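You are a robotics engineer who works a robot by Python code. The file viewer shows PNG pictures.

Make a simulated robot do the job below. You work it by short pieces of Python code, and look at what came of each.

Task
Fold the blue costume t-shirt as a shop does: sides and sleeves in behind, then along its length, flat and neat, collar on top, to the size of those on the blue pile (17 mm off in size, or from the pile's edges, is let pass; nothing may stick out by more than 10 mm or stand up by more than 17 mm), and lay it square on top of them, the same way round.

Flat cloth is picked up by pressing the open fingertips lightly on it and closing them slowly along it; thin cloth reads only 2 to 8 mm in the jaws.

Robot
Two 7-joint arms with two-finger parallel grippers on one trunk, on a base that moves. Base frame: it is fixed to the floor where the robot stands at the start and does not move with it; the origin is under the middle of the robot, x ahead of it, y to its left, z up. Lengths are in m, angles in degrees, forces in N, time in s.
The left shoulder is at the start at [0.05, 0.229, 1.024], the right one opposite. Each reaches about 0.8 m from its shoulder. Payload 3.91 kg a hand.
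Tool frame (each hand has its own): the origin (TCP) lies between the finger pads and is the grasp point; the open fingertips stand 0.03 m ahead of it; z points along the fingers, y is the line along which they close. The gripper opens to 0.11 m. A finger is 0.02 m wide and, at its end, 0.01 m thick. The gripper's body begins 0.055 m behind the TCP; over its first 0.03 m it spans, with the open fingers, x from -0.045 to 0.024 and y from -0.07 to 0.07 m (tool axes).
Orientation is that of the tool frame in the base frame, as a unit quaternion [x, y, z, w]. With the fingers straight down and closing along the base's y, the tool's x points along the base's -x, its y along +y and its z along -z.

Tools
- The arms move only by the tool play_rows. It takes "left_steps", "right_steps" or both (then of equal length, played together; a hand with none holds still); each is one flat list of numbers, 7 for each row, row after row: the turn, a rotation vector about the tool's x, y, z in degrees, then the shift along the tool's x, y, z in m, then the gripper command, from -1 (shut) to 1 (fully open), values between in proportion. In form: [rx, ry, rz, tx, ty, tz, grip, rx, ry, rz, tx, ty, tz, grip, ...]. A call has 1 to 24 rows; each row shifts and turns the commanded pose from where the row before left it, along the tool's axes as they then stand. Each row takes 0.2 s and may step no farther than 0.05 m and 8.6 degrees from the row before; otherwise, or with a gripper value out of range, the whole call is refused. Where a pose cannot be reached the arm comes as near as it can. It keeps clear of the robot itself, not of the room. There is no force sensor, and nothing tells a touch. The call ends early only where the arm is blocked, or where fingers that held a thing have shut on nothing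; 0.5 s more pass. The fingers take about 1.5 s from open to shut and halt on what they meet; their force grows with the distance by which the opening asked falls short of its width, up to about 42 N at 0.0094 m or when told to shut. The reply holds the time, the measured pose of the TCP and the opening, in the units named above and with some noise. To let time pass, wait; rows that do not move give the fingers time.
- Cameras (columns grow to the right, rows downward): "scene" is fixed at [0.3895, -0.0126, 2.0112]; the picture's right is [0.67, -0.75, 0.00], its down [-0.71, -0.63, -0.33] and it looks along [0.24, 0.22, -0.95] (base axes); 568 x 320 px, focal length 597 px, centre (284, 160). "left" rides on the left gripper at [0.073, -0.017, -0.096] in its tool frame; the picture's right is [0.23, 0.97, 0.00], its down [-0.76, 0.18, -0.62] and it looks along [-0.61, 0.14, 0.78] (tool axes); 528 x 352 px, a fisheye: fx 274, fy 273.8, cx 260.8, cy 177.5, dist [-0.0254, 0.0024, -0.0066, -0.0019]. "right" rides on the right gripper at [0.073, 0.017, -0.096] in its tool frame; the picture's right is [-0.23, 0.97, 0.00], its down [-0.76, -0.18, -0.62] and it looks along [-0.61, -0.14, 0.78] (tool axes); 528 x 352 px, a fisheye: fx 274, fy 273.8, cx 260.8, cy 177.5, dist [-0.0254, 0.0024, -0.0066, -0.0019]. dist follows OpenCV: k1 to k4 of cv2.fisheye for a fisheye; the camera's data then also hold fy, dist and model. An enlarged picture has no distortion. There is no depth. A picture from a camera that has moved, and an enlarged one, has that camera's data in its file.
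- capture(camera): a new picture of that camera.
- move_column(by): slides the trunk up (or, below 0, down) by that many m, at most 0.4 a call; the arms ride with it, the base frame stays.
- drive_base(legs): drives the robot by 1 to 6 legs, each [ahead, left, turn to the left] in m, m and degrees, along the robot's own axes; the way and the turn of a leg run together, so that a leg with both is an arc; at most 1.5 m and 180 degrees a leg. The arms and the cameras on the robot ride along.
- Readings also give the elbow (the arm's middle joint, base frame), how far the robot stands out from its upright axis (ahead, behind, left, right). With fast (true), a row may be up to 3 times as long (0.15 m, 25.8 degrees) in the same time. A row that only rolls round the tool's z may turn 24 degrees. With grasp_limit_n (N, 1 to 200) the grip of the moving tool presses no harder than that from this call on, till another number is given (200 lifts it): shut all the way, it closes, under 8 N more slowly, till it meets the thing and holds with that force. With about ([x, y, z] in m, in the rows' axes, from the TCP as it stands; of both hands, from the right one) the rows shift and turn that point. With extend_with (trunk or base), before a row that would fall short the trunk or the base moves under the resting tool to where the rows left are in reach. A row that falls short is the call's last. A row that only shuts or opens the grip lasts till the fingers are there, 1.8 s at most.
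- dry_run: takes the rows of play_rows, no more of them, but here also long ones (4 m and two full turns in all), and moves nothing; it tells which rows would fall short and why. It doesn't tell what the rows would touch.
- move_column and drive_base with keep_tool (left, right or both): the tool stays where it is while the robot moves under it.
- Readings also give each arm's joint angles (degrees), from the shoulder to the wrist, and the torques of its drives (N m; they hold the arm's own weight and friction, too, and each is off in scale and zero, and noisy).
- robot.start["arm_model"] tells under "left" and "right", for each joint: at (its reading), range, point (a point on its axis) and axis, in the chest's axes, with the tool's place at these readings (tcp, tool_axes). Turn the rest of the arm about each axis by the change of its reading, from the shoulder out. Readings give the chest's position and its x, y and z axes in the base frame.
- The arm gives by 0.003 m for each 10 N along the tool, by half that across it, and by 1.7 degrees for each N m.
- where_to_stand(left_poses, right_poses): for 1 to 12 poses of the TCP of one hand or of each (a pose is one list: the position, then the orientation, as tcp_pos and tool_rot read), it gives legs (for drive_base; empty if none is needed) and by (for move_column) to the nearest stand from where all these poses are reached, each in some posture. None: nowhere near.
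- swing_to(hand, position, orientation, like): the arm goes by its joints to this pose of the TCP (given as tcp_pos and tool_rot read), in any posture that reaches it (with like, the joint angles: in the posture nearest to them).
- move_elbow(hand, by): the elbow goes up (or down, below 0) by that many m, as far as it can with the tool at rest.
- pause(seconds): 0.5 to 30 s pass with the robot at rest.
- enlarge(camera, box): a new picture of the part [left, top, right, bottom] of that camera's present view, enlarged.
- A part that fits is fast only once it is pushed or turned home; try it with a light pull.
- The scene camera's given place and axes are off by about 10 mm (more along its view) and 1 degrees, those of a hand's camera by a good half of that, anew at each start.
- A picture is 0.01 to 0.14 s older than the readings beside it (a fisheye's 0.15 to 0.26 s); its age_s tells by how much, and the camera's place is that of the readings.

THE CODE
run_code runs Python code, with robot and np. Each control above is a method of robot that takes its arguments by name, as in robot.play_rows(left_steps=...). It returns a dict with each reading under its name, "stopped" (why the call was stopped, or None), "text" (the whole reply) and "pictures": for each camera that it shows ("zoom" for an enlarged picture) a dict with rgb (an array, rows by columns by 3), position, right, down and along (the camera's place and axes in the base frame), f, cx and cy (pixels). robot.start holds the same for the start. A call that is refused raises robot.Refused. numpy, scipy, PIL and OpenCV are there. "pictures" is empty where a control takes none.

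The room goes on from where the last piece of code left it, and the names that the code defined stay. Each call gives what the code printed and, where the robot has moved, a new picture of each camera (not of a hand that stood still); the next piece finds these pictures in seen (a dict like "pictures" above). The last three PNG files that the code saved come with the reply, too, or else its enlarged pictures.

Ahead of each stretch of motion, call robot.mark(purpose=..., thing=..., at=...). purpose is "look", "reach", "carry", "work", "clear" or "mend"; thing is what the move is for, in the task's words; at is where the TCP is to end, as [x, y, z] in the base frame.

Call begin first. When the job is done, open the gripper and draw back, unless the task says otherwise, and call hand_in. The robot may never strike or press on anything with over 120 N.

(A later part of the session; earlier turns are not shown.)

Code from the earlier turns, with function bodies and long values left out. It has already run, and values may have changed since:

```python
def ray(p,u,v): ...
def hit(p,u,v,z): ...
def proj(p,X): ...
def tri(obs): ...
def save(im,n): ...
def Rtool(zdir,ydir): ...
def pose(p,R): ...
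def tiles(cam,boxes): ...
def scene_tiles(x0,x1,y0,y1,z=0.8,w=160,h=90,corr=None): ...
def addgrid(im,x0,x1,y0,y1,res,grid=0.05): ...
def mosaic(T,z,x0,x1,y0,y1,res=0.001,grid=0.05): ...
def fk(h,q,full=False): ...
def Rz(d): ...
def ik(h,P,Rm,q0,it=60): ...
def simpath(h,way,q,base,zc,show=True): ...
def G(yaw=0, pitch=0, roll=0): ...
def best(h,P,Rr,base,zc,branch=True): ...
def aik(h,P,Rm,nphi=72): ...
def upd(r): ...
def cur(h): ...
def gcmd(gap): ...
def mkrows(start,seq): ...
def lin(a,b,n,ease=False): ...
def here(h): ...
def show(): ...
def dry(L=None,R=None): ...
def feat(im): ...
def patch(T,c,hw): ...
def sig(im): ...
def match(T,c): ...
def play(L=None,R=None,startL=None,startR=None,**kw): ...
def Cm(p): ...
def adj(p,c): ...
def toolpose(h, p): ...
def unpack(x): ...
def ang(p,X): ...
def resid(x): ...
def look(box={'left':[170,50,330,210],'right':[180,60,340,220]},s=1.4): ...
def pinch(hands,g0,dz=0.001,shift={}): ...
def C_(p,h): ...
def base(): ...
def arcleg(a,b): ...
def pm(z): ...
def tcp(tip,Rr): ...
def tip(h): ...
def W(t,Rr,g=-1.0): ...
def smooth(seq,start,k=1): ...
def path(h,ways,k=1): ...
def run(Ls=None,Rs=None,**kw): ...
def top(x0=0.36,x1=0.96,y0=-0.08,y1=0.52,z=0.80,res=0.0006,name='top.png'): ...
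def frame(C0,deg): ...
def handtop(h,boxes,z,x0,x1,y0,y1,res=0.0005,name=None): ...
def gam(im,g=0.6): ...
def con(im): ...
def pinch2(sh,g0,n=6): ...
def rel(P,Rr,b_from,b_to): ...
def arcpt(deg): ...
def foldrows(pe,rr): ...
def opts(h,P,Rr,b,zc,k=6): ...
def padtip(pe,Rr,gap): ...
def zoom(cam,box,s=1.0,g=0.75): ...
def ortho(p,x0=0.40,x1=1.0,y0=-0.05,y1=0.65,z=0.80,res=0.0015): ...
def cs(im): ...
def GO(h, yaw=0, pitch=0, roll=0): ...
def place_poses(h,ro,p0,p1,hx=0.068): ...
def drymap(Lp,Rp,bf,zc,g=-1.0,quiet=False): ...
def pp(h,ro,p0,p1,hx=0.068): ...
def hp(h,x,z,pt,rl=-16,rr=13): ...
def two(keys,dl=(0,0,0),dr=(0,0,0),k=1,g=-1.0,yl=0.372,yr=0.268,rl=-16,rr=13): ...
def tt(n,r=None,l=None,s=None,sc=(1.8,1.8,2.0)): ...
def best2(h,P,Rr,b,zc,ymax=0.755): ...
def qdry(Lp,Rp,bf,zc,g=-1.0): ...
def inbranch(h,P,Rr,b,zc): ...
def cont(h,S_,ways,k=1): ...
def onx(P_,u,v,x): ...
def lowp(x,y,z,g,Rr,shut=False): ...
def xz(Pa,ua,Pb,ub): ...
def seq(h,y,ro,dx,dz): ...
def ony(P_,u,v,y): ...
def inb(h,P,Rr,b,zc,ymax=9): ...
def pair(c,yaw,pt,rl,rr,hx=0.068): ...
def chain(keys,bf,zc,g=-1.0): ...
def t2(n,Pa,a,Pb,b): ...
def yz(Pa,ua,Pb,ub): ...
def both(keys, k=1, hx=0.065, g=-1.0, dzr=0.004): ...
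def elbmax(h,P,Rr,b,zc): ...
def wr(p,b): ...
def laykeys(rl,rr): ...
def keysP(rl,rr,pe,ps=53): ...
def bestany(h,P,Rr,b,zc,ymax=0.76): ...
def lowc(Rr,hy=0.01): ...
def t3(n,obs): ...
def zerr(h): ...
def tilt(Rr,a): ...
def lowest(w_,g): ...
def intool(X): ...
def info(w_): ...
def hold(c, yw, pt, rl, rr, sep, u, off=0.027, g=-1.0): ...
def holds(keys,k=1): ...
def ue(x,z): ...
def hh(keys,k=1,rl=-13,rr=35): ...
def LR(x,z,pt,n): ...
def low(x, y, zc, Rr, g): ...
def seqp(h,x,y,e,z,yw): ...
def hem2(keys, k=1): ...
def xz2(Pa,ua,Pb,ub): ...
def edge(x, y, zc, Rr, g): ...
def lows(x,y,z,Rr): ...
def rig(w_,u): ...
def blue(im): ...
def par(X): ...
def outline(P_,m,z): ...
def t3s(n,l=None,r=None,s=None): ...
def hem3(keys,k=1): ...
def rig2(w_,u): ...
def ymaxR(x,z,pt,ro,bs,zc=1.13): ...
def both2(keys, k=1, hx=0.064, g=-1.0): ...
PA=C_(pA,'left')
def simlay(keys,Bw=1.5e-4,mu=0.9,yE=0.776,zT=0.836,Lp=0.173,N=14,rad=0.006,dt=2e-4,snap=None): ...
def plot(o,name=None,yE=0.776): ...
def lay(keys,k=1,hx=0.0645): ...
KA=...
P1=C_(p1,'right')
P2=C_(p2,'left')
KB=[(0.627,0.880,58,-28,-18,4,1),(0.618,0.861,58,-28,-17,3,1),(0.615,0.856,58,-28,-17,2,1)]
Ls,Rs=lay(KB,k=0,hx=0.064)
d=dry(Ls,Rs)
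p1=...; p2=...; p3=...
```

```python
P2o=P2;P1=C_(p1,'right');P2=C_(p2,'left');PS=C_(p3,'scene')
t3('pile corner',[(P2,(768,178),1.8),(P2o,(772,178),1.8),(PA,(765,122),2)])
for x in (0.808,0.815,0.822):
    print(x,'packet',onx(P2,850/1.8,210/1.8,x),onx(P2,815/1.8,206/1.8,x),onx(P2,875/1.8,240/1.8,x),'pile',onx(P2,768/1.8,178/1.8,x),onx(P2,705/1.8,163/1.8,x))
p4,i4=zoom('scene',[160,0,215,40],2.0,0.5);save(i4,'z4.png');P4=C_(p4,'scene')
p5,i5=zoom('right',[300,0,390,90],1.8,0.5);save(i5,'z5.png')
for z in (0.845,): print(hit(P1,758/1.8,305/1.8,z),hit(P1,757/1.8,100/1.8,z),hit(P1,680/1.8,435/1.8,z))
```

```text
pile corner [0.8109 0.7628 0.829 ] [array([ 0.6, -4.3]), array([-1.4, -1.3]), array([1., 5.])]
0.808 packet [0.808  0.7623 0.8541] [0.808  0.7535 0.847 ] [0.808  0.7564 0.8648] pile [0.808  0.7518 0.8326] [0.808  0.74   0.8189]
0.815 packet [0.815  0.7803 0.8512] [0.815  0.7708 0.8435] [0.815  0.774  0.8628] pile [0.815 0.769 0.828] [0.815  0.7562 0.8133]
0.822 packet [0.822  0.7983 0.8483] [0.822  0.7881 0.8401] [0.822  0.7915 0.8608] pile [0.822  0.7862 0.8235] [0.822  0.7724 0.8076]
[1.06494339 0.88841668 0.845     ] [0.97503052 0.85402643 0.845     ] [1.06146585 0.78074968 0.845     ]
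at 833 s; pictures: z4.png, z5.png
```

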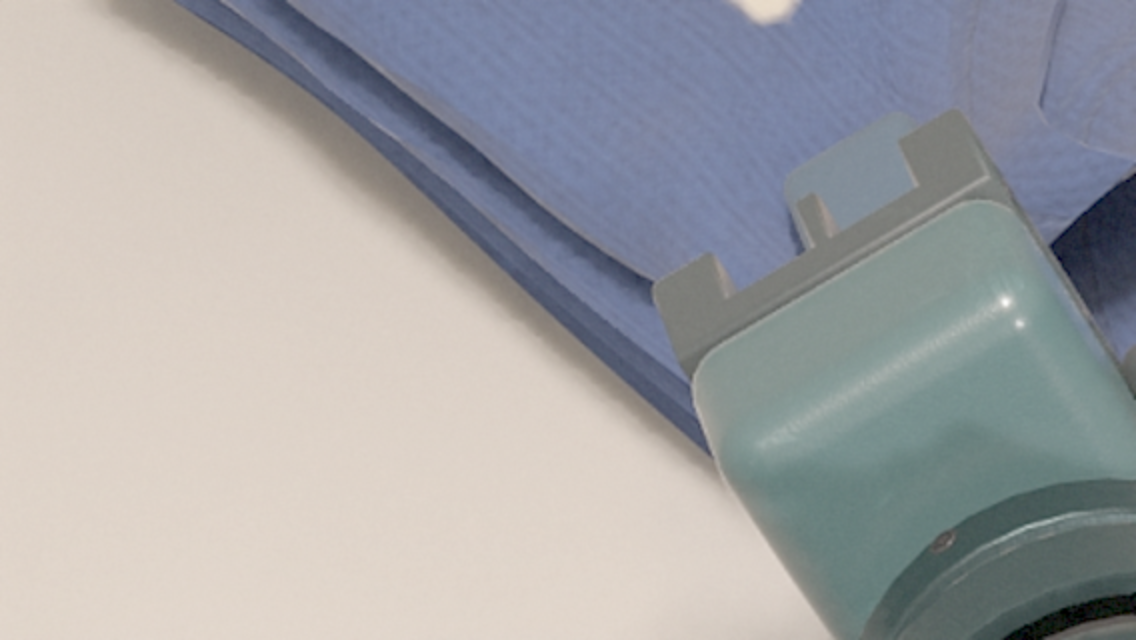

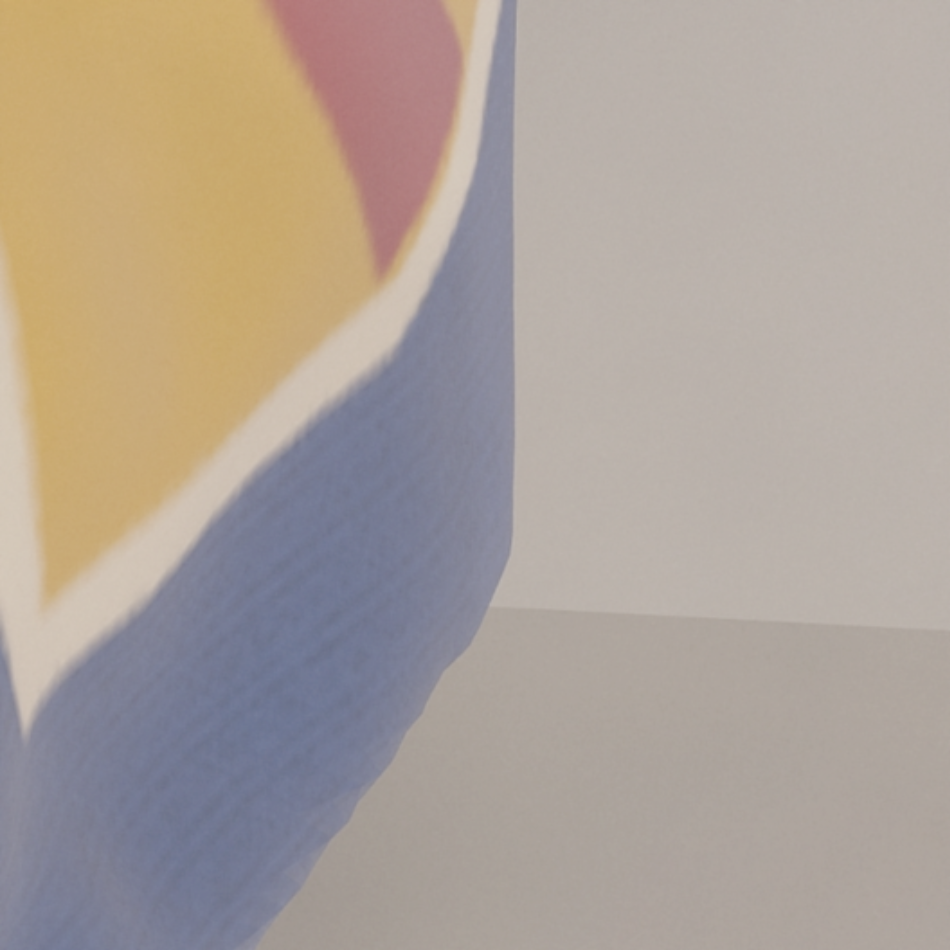

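```python
FL=G(92,58,-28);FR=G(92,58,-17)
tl=np.array([0.8445,0.6075,0.8545]);tr=np.array([0.9728,0.6065,0.8580])
Ls=path('left',[(W(tl,FL),4)],0);Rs=path('right',[(W(tr,FR),4)],0)
d=dry(Ls,Rs)
if 'every row' in d['text']:
    r=run(Ls,Rs);print(tip('left').round(4),tip('right').round(4))
    p2,i2=zoom('left',[110,0,390,220],1.8,0.5);save(i2,'z2.png');P2=C_(p2,'left')
    p1,i1=zoom('right',[100,0,400,240],1.8,0.5);save(i1,'z1.png');P1=C_(p1,'right')
    p3,i3=zoom('scene',[140,0,290,80],2.0,0.55);save(i3,'z3.png')
```

```text
every row is in reach
left at [0.8309 0.5844 0.8684] err mm [-0.3 -0.2 -0.1] deg [ 0.4  0.  -0.1] gap 0.0053 tq [19.69, 0.33, 4.55, -1.59, -0.71, -0.97, 0.15]
right at [0.9651 0.5849 0.8744] err mm [0.2 3.  1.2] deg [-0.5  0.5 -0.6] gap 0.0053 tq [9.3, 3.27, 1.65, 0.82, -0.26, -0.19, -0.53]
[0.8442 0.6074 0.8545] [0.9732 0.6093 0.8589]
at 834 s; pictures: scene, right, left, z2.png, z1.png, z3.png
```

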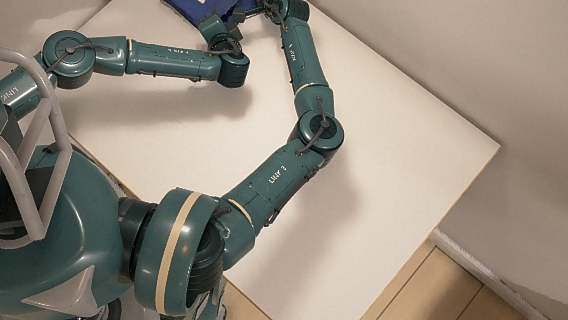

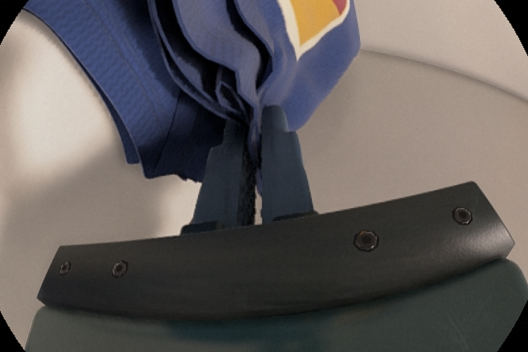

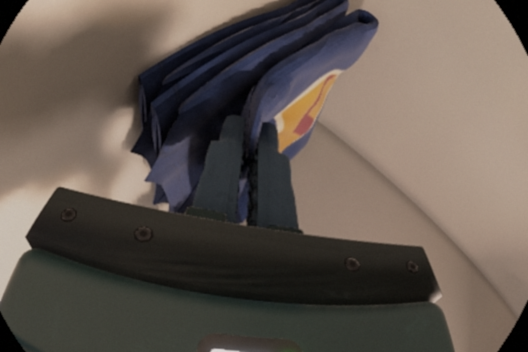

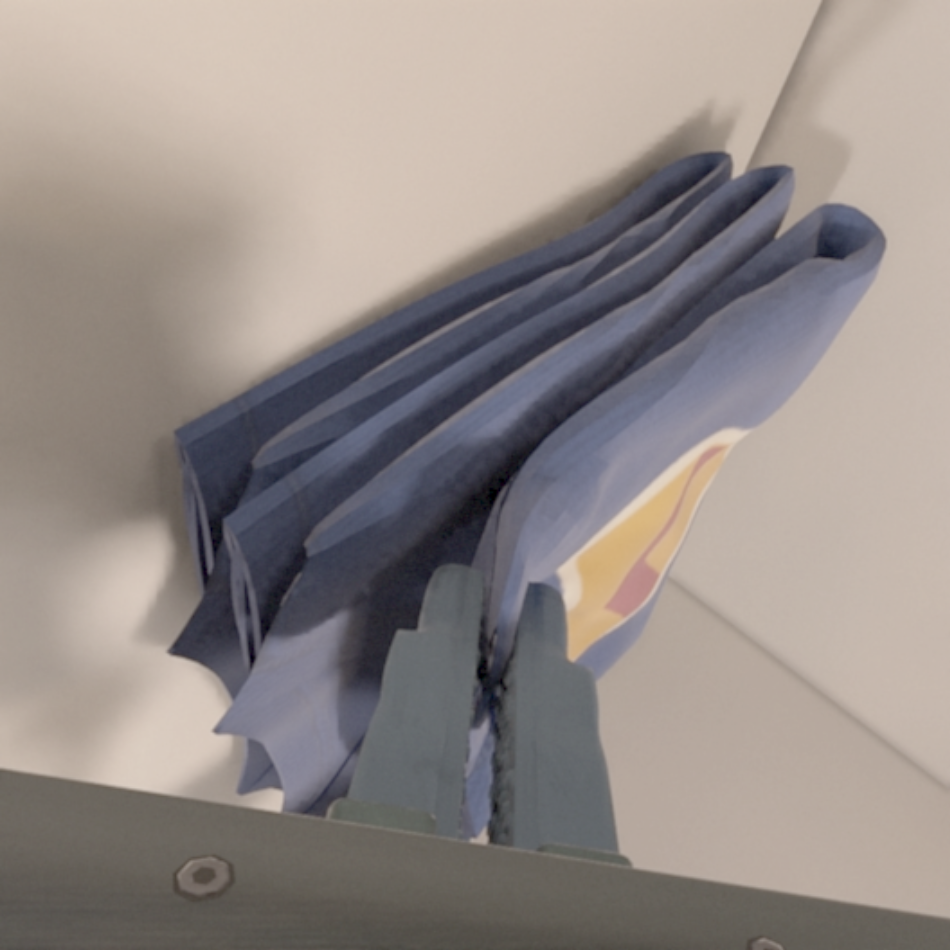

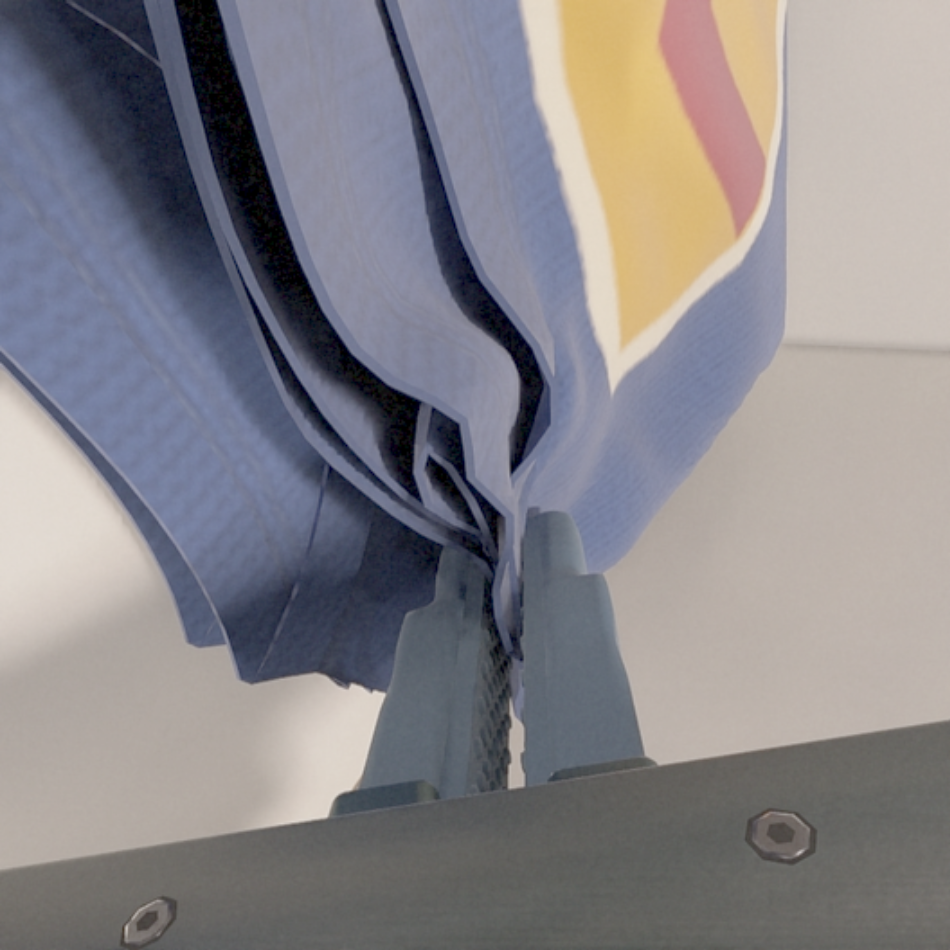

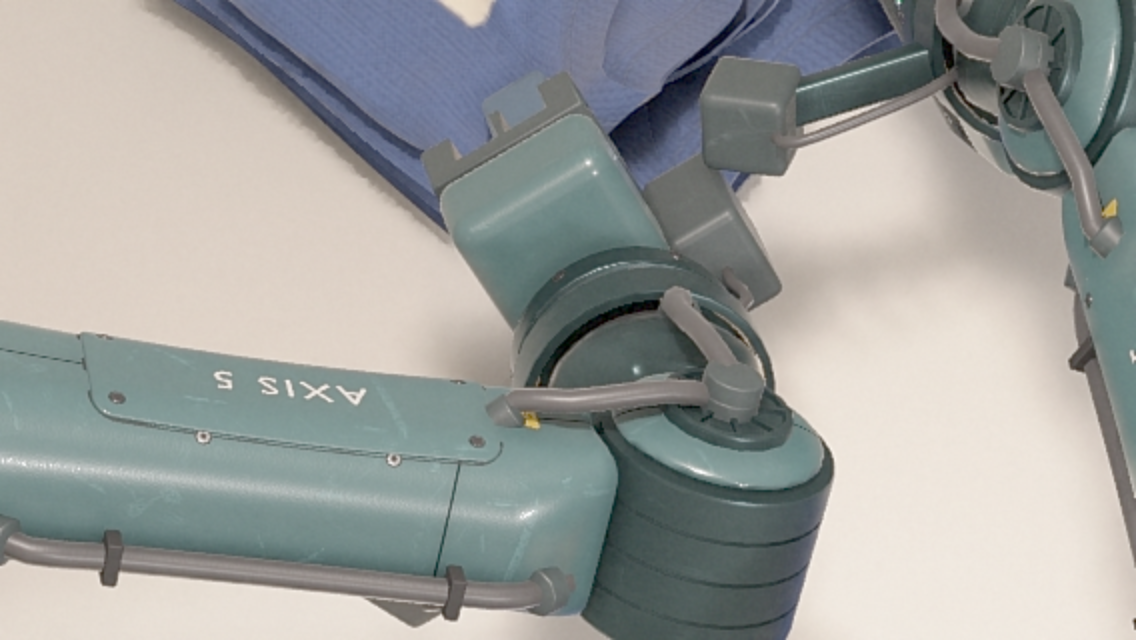

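```python
FL2=G(92,58,-32);FR2=G(92,58,-17)
Ls=path('left',[(lowp(0.8445,0.606,0.8523,0.03,FL),4),(lowp(0.843,0.590,0.8515,0.034,G(92,58,-29)),3),(lowp(0.838,0.562,0.8515,0.034,FL2),5)],0)
Rs=path('right',[(lowp(0.9728,0.605,0.8555,0.03,FR),4),(lowp(0.9728,0.589,0.855,0.034,FR2),3),(lowp(0.9728,0.558,0.855,0.034,FR2),5)],0)
d=dry(Ls,Rs)
if 'every row' in d['text']:
    robot.mark(purpose='clear',thing='blue costume t-shirt (let go on the pile)',at=[0.822,0.549,0.88])
    r=run(Ls,Rs);show();print(tip('left').round(4),tip('right').round(4))
    p2,i2=zoom('left',[130,0,410,220],1.8,0.5);save(i2,'z2.png');P2=C_(p2,'left')
    p1,i1=zoom('right',[100,0,400,240],1.8,0.5);save(i1,'z1.png');P1=C_(p1,'right')
    p3,i3=zoom('scene',[140,0,290,80],2.0,0.55);save(i3,'z3.png')
```

```text
every row is in reach
left at [0.8224 0.5493 0.8803] err mm [-0.2  0.4  0.9] deg [-0.2  0.2 -0.2] gap 0.0327 tq [16.19, -0.98, 4.77, -0.74, -0.47, -0.48, -0.05]
right at [0.9647 0.5424 0.8859] err mm [0.1 0.  1.3] deg [-0.   0.2 -0.1] gap 0.0342 tq [9.8, 2.31, 3.8, 2.07, 0.58, -0.49, -0.24]
left [0.8224, 0.5493, 0.8803] [0.121, 0.844, 0.468, 0.233] gap 0.0327 q [80.1, -21.6, -113.3, 54.1, 34.7, -93.9, 44.5] tq [16.19, -0.98, 4.77, -0.74, -0.47, -0.48, -0.05] elb [0.5339, 0.6139, 1.0731]
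right [0.9647, 0.5424, 0.8859] [0.058, 0.866, 0.481, 0.12] gap 0.0342 q [65.9, 34.8, -74.0, 63.1, -72.7, 29.5, -142.3] tq [9.8, 2.31, 3.8, 2.07, 0.58, -0.49, -0.24] elb [0.7199, 0.1623, 1.026]
base [0.2881, 0.3836, 26.2] chest [0.2835, 0.3837, 1.1296] out [0.71, 0.3, 0.3, 0.46] t 838.1
[0.8376 0.5713 0.8667] [0.9726 0.567  0.8707]
at 838 s; pictures: scene, right, left, z2.png, z1.png, z3.png
```

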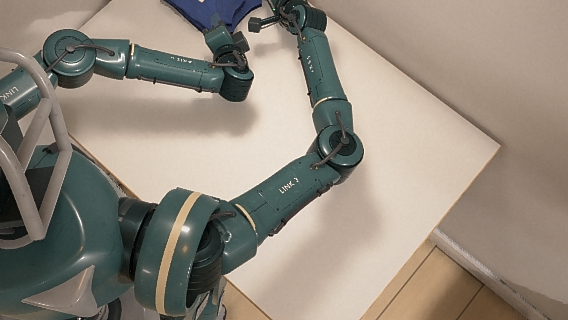

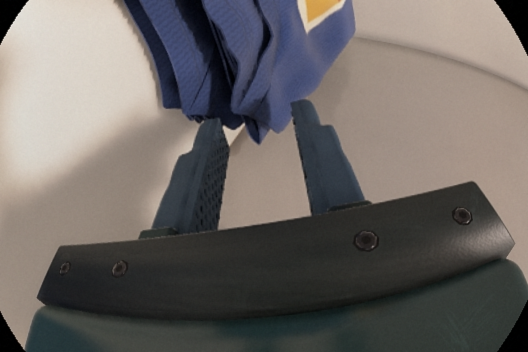

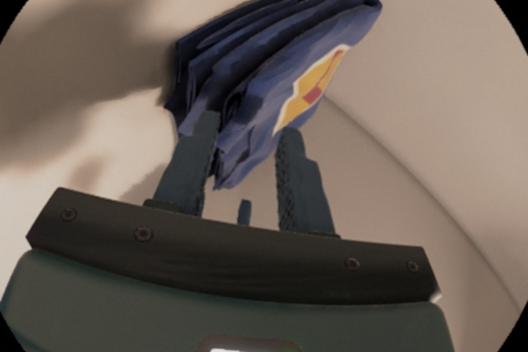

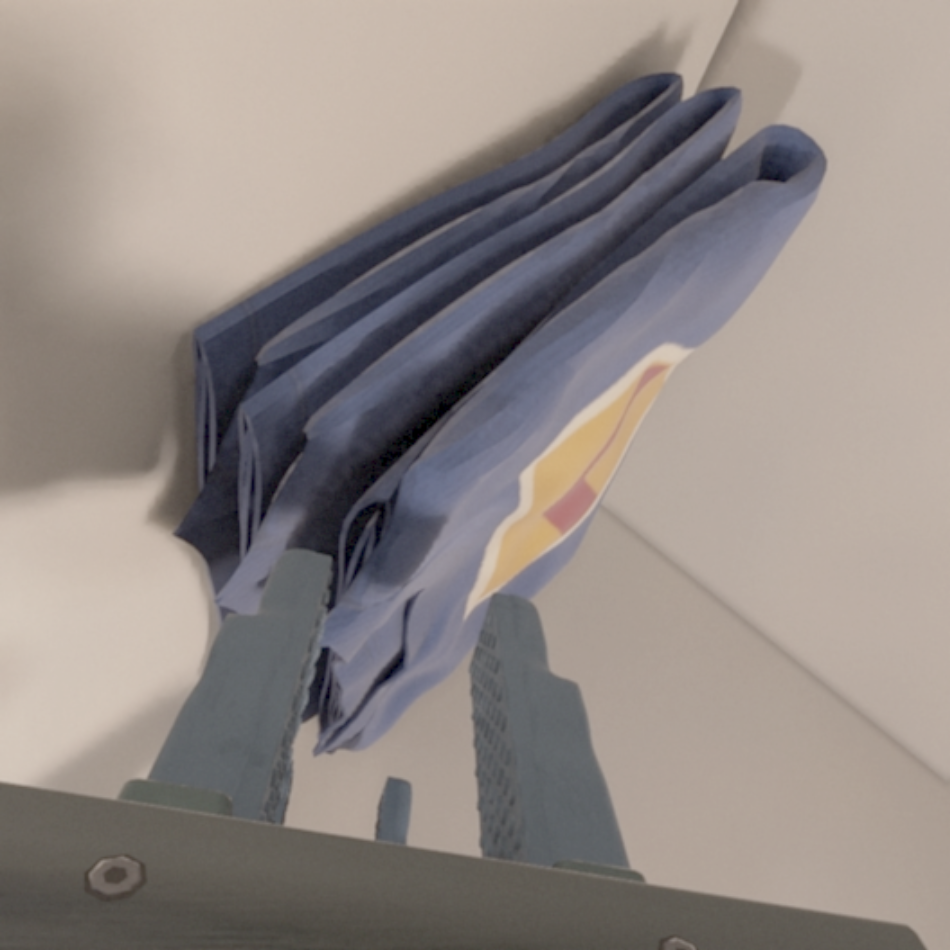

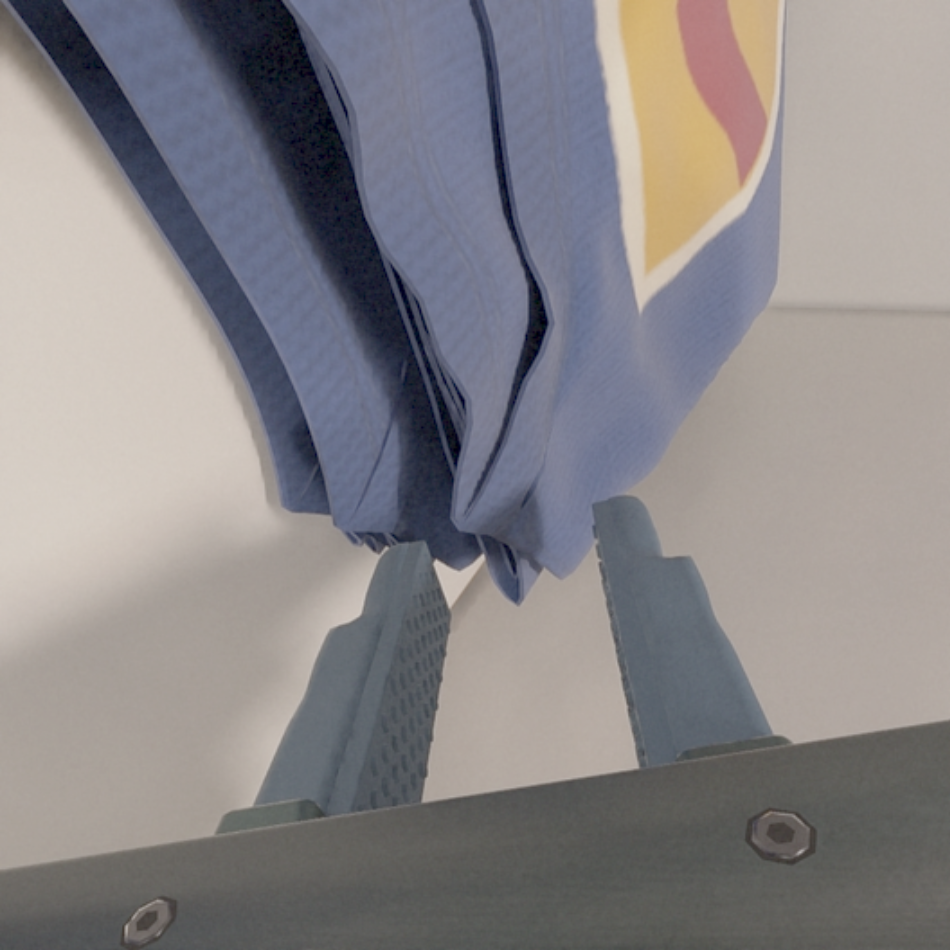

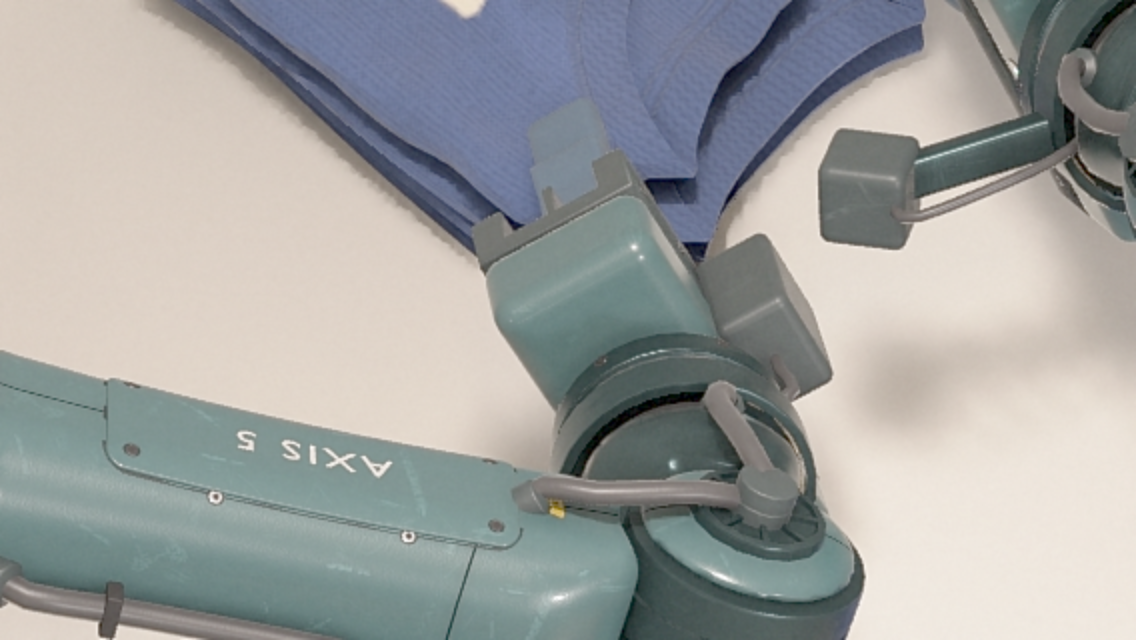

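```python
Ls=path('left',[(W([0.828,0.562,0.885],G(92,54,-31),gcmd(0.034)),2),(W([0.80,0.60,0.925],G(92,40,-20),gcmd(0.03)),4),(W([0.785,0.665,0.945],G(92,26,-10),gcmd(0.03)),4)],1)
Rs=path('right',[(W([0.9728,0.555,0.89],G(92,55,-17),gcmd(0.034)),2),(W([0.965,0.56,0.93],G(92,46,-15),gcmd(0.03)),4),(W([0.945,0.60,0.965],G(92,40,-12),gcmd(0.03)),4)],1)
d=dry(Ls,Rs)
if 'every row' in d['text']:
    robot.mark(purpose='clear',thing='blue costume t-shirt (hands up from the pile)',at=[0.78,0.652,0.972])
    r=run(Ls,Rs);show()
    pL,iL=zoom('left',[90,0,390,200],2.0,0.55);save(iL,'z2.png');PL_=C_(pL,'left')
    pR,iR=zoom('right',[70,0,370,200],2.0,0.55);save(iR,'z1.png');PR_=C_(pR,'right')
    p3,i3=zoom('scene',[140,0,290,80],2.0,0.55);save(i3,'z3.png');PS=C_(p3,'scene')
```

```text
every row is in reach
left at [0.78   0.6527 0.9717] err mm [-0.2  0.8  0.1] deg [-0.3 -0.1 -0.2] gap 0.0296 tq [18.18, 0.09, 6.44, 0.01, -0.27, -0.24, 0.03]
right at [0.9394 0.5812 0.9882] err mm [-0.   0.3  0.7] deg [ 0.  -0.2  0.1] gap 0.0312 tq [10.54, 0.78, 3.66, 0.54, 0.35, -0.62, -0.2]
left [0.78, 0.6527, 0.9717] [0.004, 0.971, 0.223, 0.082] gap 0.0296 q [88.3, 3.7, -86.0, 70.0, 60.7, -101.7, 36.1] tq [18.18, 0.09, 6.44, 0.01, -0.27, -0.24, 0.03] elb [0.5071, 0.7479, 1.125]
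right [0.9394, 0.5812, 0.9882] [0.018, 0.935, 0.342, 0.094] gap 0.0312 q [87.0, 27.9, -84.5, 62.8, -83.5, 52.1, -120.6] tq [10.54, 0.78, 3.66, 0.54, 0.35, -0.62, -0.2] elb [0.7391, 0.2089, 1.119]
base [0.288, 0.3836, 26.2] chest [0.2837, 0.3834, 1.1326] out [0.7, 0.3, 0.3, 0.42] t 840.6
at 841 s; pictures: scene, right, left, z2.png, z1.png, z3.png
```

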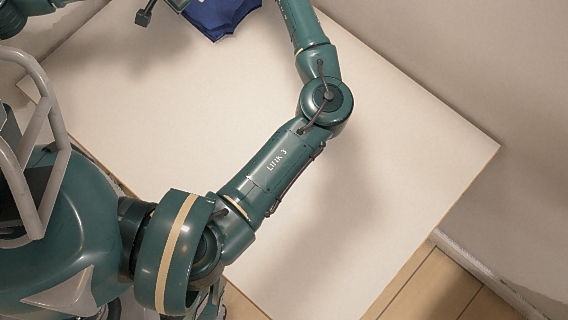

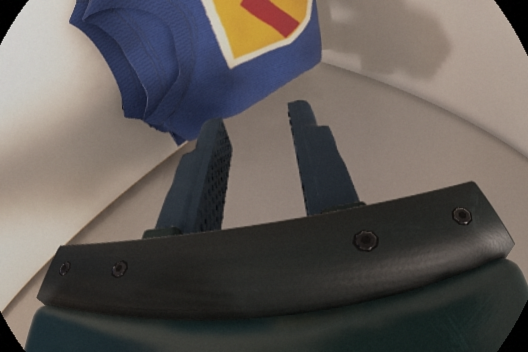

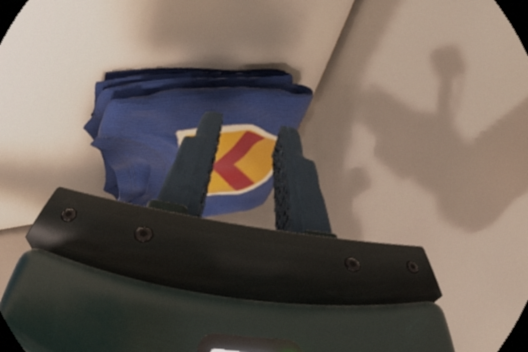

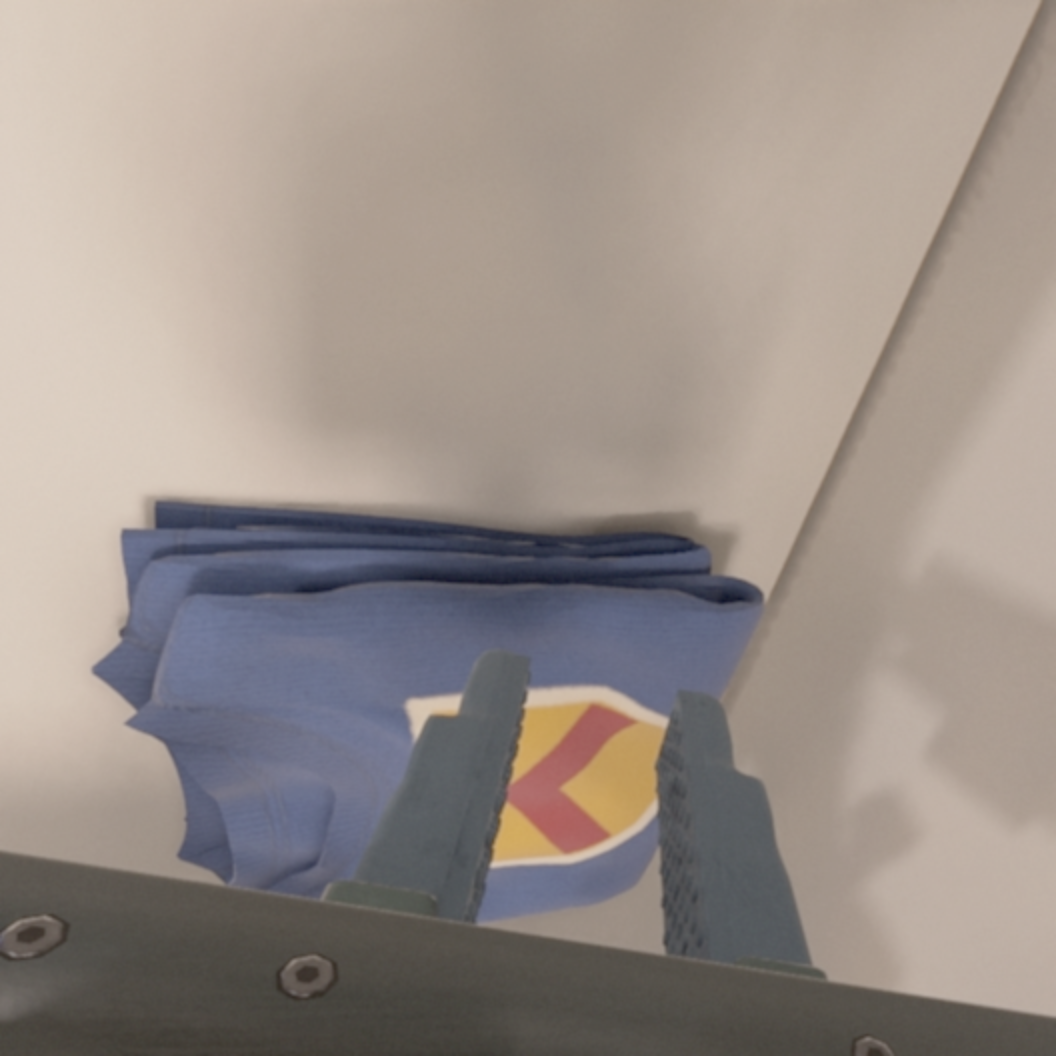

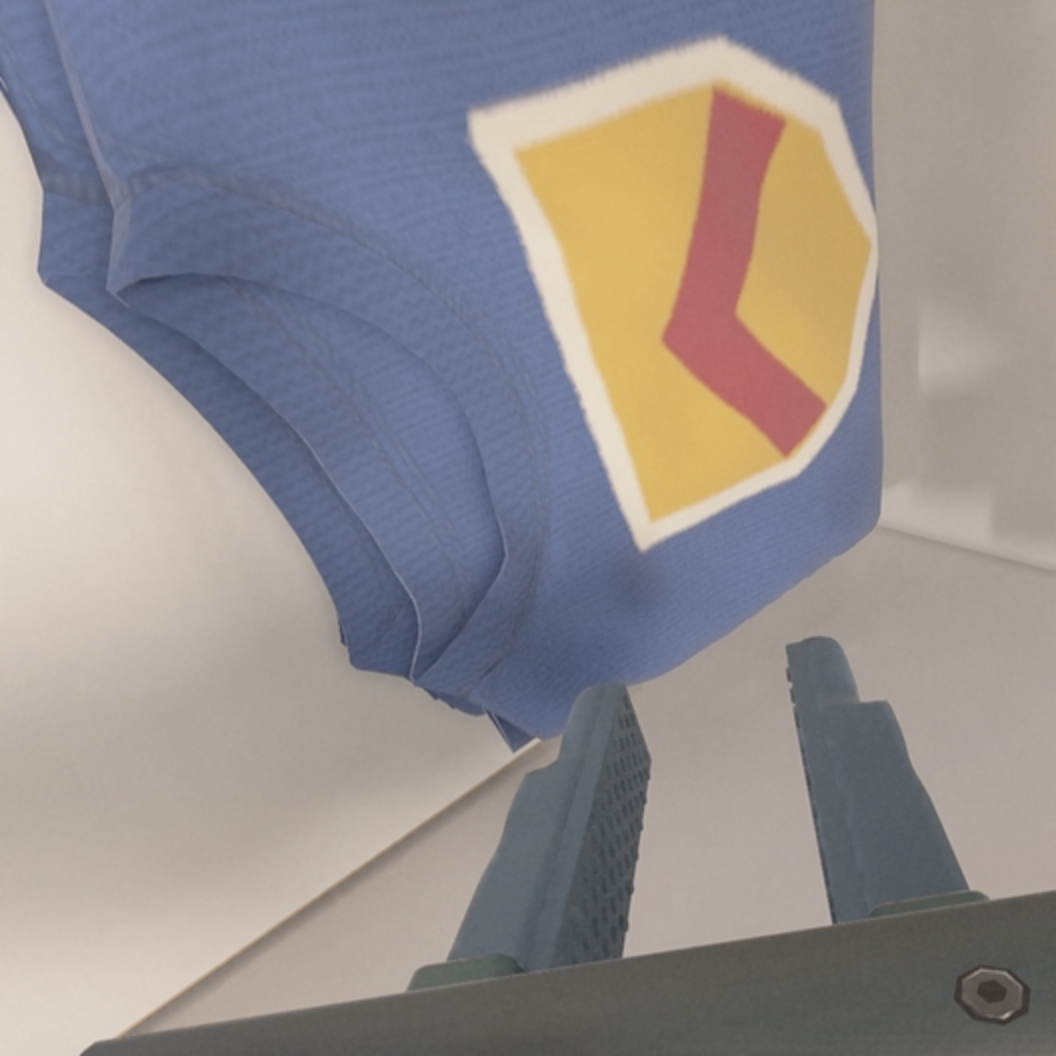

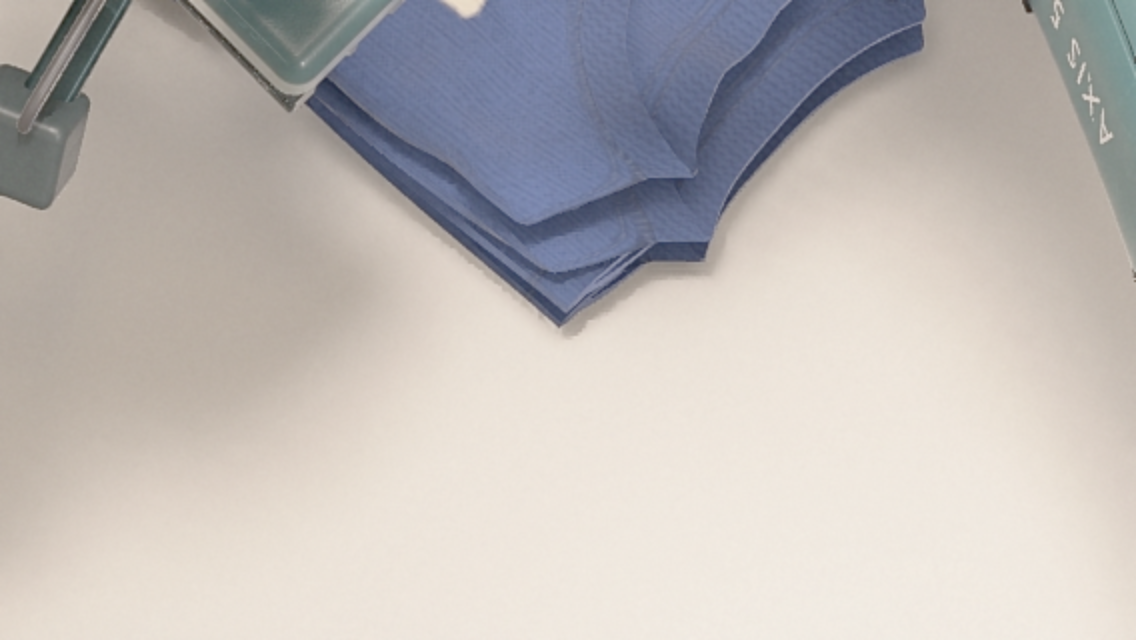

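```python
print('--collar')
t3('pk tip near',[(PL_,(128,722),2),(PR_,(108,291),2),(PS,(694,177),2)])
t3('pile tip near',[(PL_,(93,670),2),(PR_,(38,272),2),(PS,(709,240),2)])
t3('pk tip far',[(PL_,(232,882),2),(PR_,(412,680),2),(P1,(457,522),1.8)])
t3('pile tip far',[(PL_,(179,855),2),(PR_,(351,666),2),(P1,(334,524),1.8)])
t3('pk shoulder near',[(PL_,(184,596),2),(PS,(524,223),2)])
t3('pile shoulder near',[(PL_,(150,562),2),(PS,(555,271),2)])
t3('pk hem far',[(PR_,(514,752),2),(P1,(519,604),1.8)])
t3('pk shoulder far',[(PR_,(545,738),2),(P1,(560,577),1.8)])
print('--top')
t3('shield near',[(PL_,(406,701),2),(PR_,(470,110),2)])
t3('shield far',[(PR_,(644,552),2),(P1,(640,311),1.8)])
t3('chev apex',[(PL_,(508,795),2),(PR_,(663,340),2)])
t3('chev in',[(PL_,(562,789),2),(PR_,(737,313),2)])
t3('chev near1',[(PL_,(590,703),2),(PR_,(715,87),2)])
t3('chev near2',[(PL_,(638,722),2),(PR_,(786,120),2)])
t3('chev far1',[(PL_,(571,852),2),(PR_,(788,457),2)])
t3('chev far2',[(PL_,(611,836),2),(PR_,(827,408),2)])
t3('front neck',[(PL_,(332,792),2),(PR_,(420,355),2)])
print('--fold')
t3('pk fold near',[(PL_,(760,595),2),(P2,(815,150),1.8)])
t3('pile fold near',[(PL_,(708,550),2),(P2,(738,92),1.8)])
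t3('pk fold far',[(PL_,(625,893),2),(PR_,(875,530),2),(P1,(772,300),1.8)])
```

```text
--collar
pk tip near [0.8666 0.5624 0.8429] [array([-0.9, -1. ]), array([ 0.3, -1.7]), array([ 1.1, -1.4])]
pile tip near [0.8616 0.5544 0.8228] [array([-0.4, -0.9]), array([-0.5, -0.6]), array([ 0.5, -1.2])]
pk tip far [0.9709 0.5745 0.8419] [array([-2.8,  7.5]), array([ 7. , -3.8]), array([-15.4,  -5.4])]
pile tip far [0.9652 0.5592 0.8229] [array([0.8, 3. ]), array([ 1.3, -1.4]), array([-6.9, -1.2])]
pk shoulder near [0.8195 0.5866 0.8473] [array([0.1, 0.1]), array([-0.1,  0.1])]
pile shoulder near [0.821  0.5785 0.8278] [array([0.1, 0.1]), array([-0.1,  0. ])]
pk hem far [1.009  0.5838 0.8525] [array([0. , 0.7]), array([-0.2, -0.9])]
pk shoulder far [1.0054 0.5942 0.8611] [array([0. , 0.9]), array([-0.2, -1.2])]
--top
shield near [0.8568 0.6468 0.8547] [array([1.7, 0.8]), array([-2.8, -0.4])]
shield far [0.9636 0.6551 0.8624] [array([0., 0.]), array([-0., -0.])]
chev apex [0.9132 0.6893 0.8536] [array([-1. , -0.6]), array([1.6, 0.1])]
chev in [0.9138 0.7161 0.8557] [array([1.2, 0.7]), array([-2. , -0.1])]
chev near1 [0.8647 0.7196 0.8547] [array([1.9, 1.3]), array([-3.4, -0.2])]
chev near2 [0.8753 0.7434 0.8571] [array([1.5, 1.1]), array([-2.8, -0.1])]
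chev far1 [0.9632 0.7306 0.8566] [array([1.2, 0.8]), array([-1.9, -0.1])]
chev far2 [0.953  0.7504 0.8589] [array([1.7, 1.3]), array([-2.9, -0.1])]
front neck [0.8943 0.6162 0.856 ] [array([-4.6, -1.5]), array([7.1, 0.1])]
--fold
pk fold near [0.8155 0.7769 0.8565] [array([-1.4,  2.8]), array([ 2.3, -5.3])]
pile fold near [0.812  0.7666 0.8291] [array([-0.8,  1.8]), array([ 1.3, -3.7])]
pk fold far [1.0111 0.7718 0.865 ] [array([1.3, 5.2]), array([-1.1,  1.8]), array([-6. , -6.9])]
at 841 s; pictures: none, as the robot has not moved
```

```python
def sil(img,pts,P,k,pl,val):
    return [(onx if pl=='x' else ony)(P,u/k,v/k,val).tolist() for u,v in pts]
print('fold, left low ',sil(None,[(826,165),(800,222),(760,282),(720,335),(690,350)],P2,1.8,'y',0.770))
print('fold, right low',sil(None,[(786,5),(782,100),(779,200),(777,280)],P1,1.8,'y',0.770))
print('fold, right high',sil(None,[(873,5),(874,150),(880,300),(883,450),(880,515)],PR_,2,'y',0.774))
print('far side, right low',sil(None,[(770,305),(735,350),(700,402),(652,470),(595,545)],P1,1.8,'x',0.998))
print('far side, right high',sil(None,[(860,540),(780,600),(700,655),(630,685)],PR_,2,'x',1.004))
print('far side, left low',sil(None,[(600,505),(570,560),(545,585),(440,680),(370,745)],P2,1.8,'x',0.998))
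print('near side top, left low',sil(None,[(785,182),(700,215),(600,275),(500,375),(405,475)],P2,1.8,'x',0.817))
print('near side, left high',[hit(PL_,u/2,v/2,0.853).round(4).tolist() for u,v in [(720,603),(660,590),(540,584),(380,585),(300,595),(190,596)]])
```

```text
fold, left low  [[0.8164, 0.77, 0.8633], [0.8314, 0.77, 0.8666], [0.8518, 0.77, 0.867], [0.8741, 0.77, 0.866], [0.8855, 0.77, 0.8596]]
fold, right low [[0.9295, 0.77, 0.8646], [0.9518, 0.77, 0.8662], [0.9801, 0.77, 0.8688], [1.0073, 0.77, 0.8713]]
fold, right high [[0.8591, 0.774, 0.8665], [0.8881, 0.774, 0.8663], [0.9261, 0.774, 0.8683], [0.9759, 0.774, 0.8692], [1.0031, 0.774, 0.8674]]
far side, right low [[0.998, 0.7312, 0.8787], [0.998, 0.7008, 0.8759], [0.998, 0.6699, 0.8747], [0.998, 0.6346, 0.8727], [0.998, 0.601, 0.8698]]
far side, right high [[1.004, 0.7542, 0.8726], [1.004, 0.7026, 0.8746], [1.004, 0.6594, 0.874], [1.004, 0.6318, 0.8648]]
far side, left low [[0.998, 0.7905, 0.8623], [0.998, 0.7475, 0.8707], [0.998, 0.7247, 0.8698], [0.998, 0.6438, 0.8635], [0.998, 0.5967, 0.8603]]
near side top, left low [[0.817, 0.7505, 0.8585], [0.817, 0.7124, 0.8495], [0.817, 0.6677, 0.8447], [0.817, 0.6211, 0.8478], [0.817, 0.5844, 0.851]]
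near side, left high [[0.8187, 0.7627, 0.853], [0.8132, 0.7343, 0.853], [0.8112, 0.6881, 0.853], [0.812, 0.6377, 0.853], [0.8154, 0.6157, 0.853], [0.8157, 0.5885, 0.853]]
at 841 s; pictures: none, as the robot has not moved
```

```python
tg=[((0.997,0.655),G(92,0,-36),0.089),((0.995,0.72),G(92,0,-36),0.089),((0.962,0.772),G(92,14,-28),0),((0.93,0.772),G(92,14,-20),0),((0.895,0.772),G(92,14,-12),0),((0.83,0.77),G(92,14,-6),0)]
for bs in [(0.28,0.385,0),(0.28,0.385,6),(0.28,0.385,12),(0.27,0.35,0),(0.27,0.33,-5)]:
    for zc in (1.05,1.13):
        s=[]
        for (x,y),Rr,g in tg:
            w_=low(x,y,0.844,Rr,g);m_,q_,e_=inb('left',w_[0],Rr,bs,zc,0.755);s.append((m_,None if e_ is None else e_[1:].tolist()))
        print(bs,zc,s)
```

```text
(0.28, 0.385, 0) 1.05 [(19, [0.75, 1.12]), (-3, [0.75, 1.15]), (-9, [0.75, 1.16]), (-9, [0.75, 1.17]), (-10, [0.75, 1.18]), (-18, [0.75, 1.21])]
(0.28, 0.385, 0) 1.13 [(26, [0.75, 1.14]), (4, [0.75, 1.17]), (-2, [0.75, 1.19]), (-8, [0.75, 1.21]), (-8, [0.75, 1.21]), (-21, [0.74, 1.26])]
(0.28, 0.385, 6) 1.05 [(46, [0.75, 1.04]), (11, [0.75, 1.11]), (5, [0.75, 1.13]), (4, [0.75, 1.14]), (4, [0.75, 1.15]), (-13, [0.74, 1.2])]
(0.28, 0.385, 6) 1.13 [(44, [0.74, 1.07]), (22, [0.75, 1.13]), (11, [0.75, 1.16]), (5, [0.75, 1.17]), (5, [0.75, 1.18]), (-13, [0.74, 1.24])]
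(0.28, 0.385, 12) 1.05 [(33, [0.72, 1.04]), (34, [0.74, 1.02]), (37, [0.75, 1.02]), (38, [0.75, 1.08]), (22, [0.75, 1.11]), (-1, [0.75, 1.17])]
(0.28, 0.385, 12) 1.13 [(30, [0.7, 1.08]), (27, [0.72, 1.06]), (32, [0.74, 1.06]), (36, [0.75, 1.07]), (32, [0.75, 1.13]), (-1, [0.75, 1.21])]
(0.27, 0.35, 0) 1.05 [(56, [0.74, 1.03]), (28, [0.75, 1.09]), (15, [0.75, 1.11]), (15, [0.75, 1.12]), (8, [0.75, 1.14]), (-12, [0.75, 1.19])]
(0.27, 0.35, 0) 1.13 [(52, [0.73, 1.05]), (47, [0.75, 1.06]), (29, [0.75, 1.13]), (17, [0.75, 1.16]), (10, [0.75, 1.17]), (-10, [0.75, 1.23])]
(0.27, 0.33, -5) 1.05 [(59, [0.75, 1.04]), (25, [0.75, 1.09]), (17, [0.75, 1.11]), (10, [0.75, 1.13]), (9, [0.75, 1.13]), (-14, [0.75, 1.18])]
(0.27, 0.33, -5) 1.13 [(59, [0.73, 1.05]), (53, [0.75, 1.07]), (27, [0.75, 1.14]), (20, [0.75, 1.16]), (13, [0.75, 1.17]), (-11, [0.75, 1.22])]
at 841 s; pictures: none, as the robot has not moved
```

```python
robot.mark(purpose='reach',thing='blue costume t-shirt (far side crease, to pat it flat)',at=[0.98,0.655,0.91])
r=upd(robot.drive_base(legs=[arcleg(base(),(0.281,0.383,13))]));CMD={};show();print(tip('left'),tip('right'))
PF=G(92,0,-35);gp=0.089
Ls=path('left',[(W([0.92,0.61,0.935],G(88,10,-26),gcmd(0.07)),4),(low(0.995,0.655,0.895,PF,gp),5)],1)
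d=dry(Ls,None)
if 'every row' in d['text'] and not r['stopped']:
    r=run(Ls,None);show()
    pL,iL=zoom('left',[60,0,460,230],2.0,0.55);save(iL,'z2.png');PL_=C_(pL,'left')
    pR,iR=zoom('right',[150,0,400,150],2.0,0.55);save(iR,'z1.png');PR_=C_(pR,'right')
```

```text
left [0.8249, 0.5358, 0.9715] [0.111, 0.964, 0.214, 0.107] gap 0.0296 q [88.4, 3.6, -86.1, 69.9, 60.6, -101.8, 36.2] tq [18.39, 0.59, 6.79, 0.4, -0.2, -0.04, -0.06] elb [0.58, 0.6879, 1.1249]
right [0.9639, 0.4309, 0.9882] [0.122, 0.927, 0.33, 0.131] gap 0.0312 q [86.9, 28.1, -84.4, 63.1, -83.5, 52.0, -120.5] tq [11.3, -0.36, 3.58, 0.46, 0.24, -0.45, -0.2] elb [0.6871, 0.1112, 1.119]
base [0.281, 0.3802, 13.2] chest [0.2816, 0.3829, 1.1324] out [0.7, 0.3, 0.3, 0.42] t 841.9
[0.83252279 0.54747843 0.94493861] [0.97359916 0.44829091 0.96576159]
every row is in reach
left at [0.9775 0.6543 0.9253] err mm [-0.3 -0.1 -0. ] deg [ 0.1  0.3 -0.3] gap 0.0897 tq [22.02, -0.12, 4.12, 1.43, -0.04, 0.8, -0.02]
left [0.9775, 0.6543, 0.9253] [-0.014, 0.954, 0.005, 0.298] gap 0.0897 q [79.6, 5.8, -71.1, 33.8, 59.8, -57.7, 17.2] tq [22.02, -0.12, 4.12, 1.43, -0.04, 0.8, -0.02] elb [0.5732, 0.699, 1.0831]
right [0.9637, 0.4305, 0.9885] [0.122, 0.927, 0.33, 0.131] gap 0.0312 q [86.9, 28.1, -84.5, 63.1, -83.6, 52.0, -120.5] tq [10.63, -0.03, 4.18, -0.08, 0.38, -0.6, -0.2] elb [0.6871, 0.1112, 1.119]
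base [0.2809, 0.3801, 13.2] chest [0.2813, 0.3826, 1.1324] out [0.78, 0.3, 0.31, 0.42] t 844.1
at 844 s; pictures: scene, right, left, z2.png, z1.png
```

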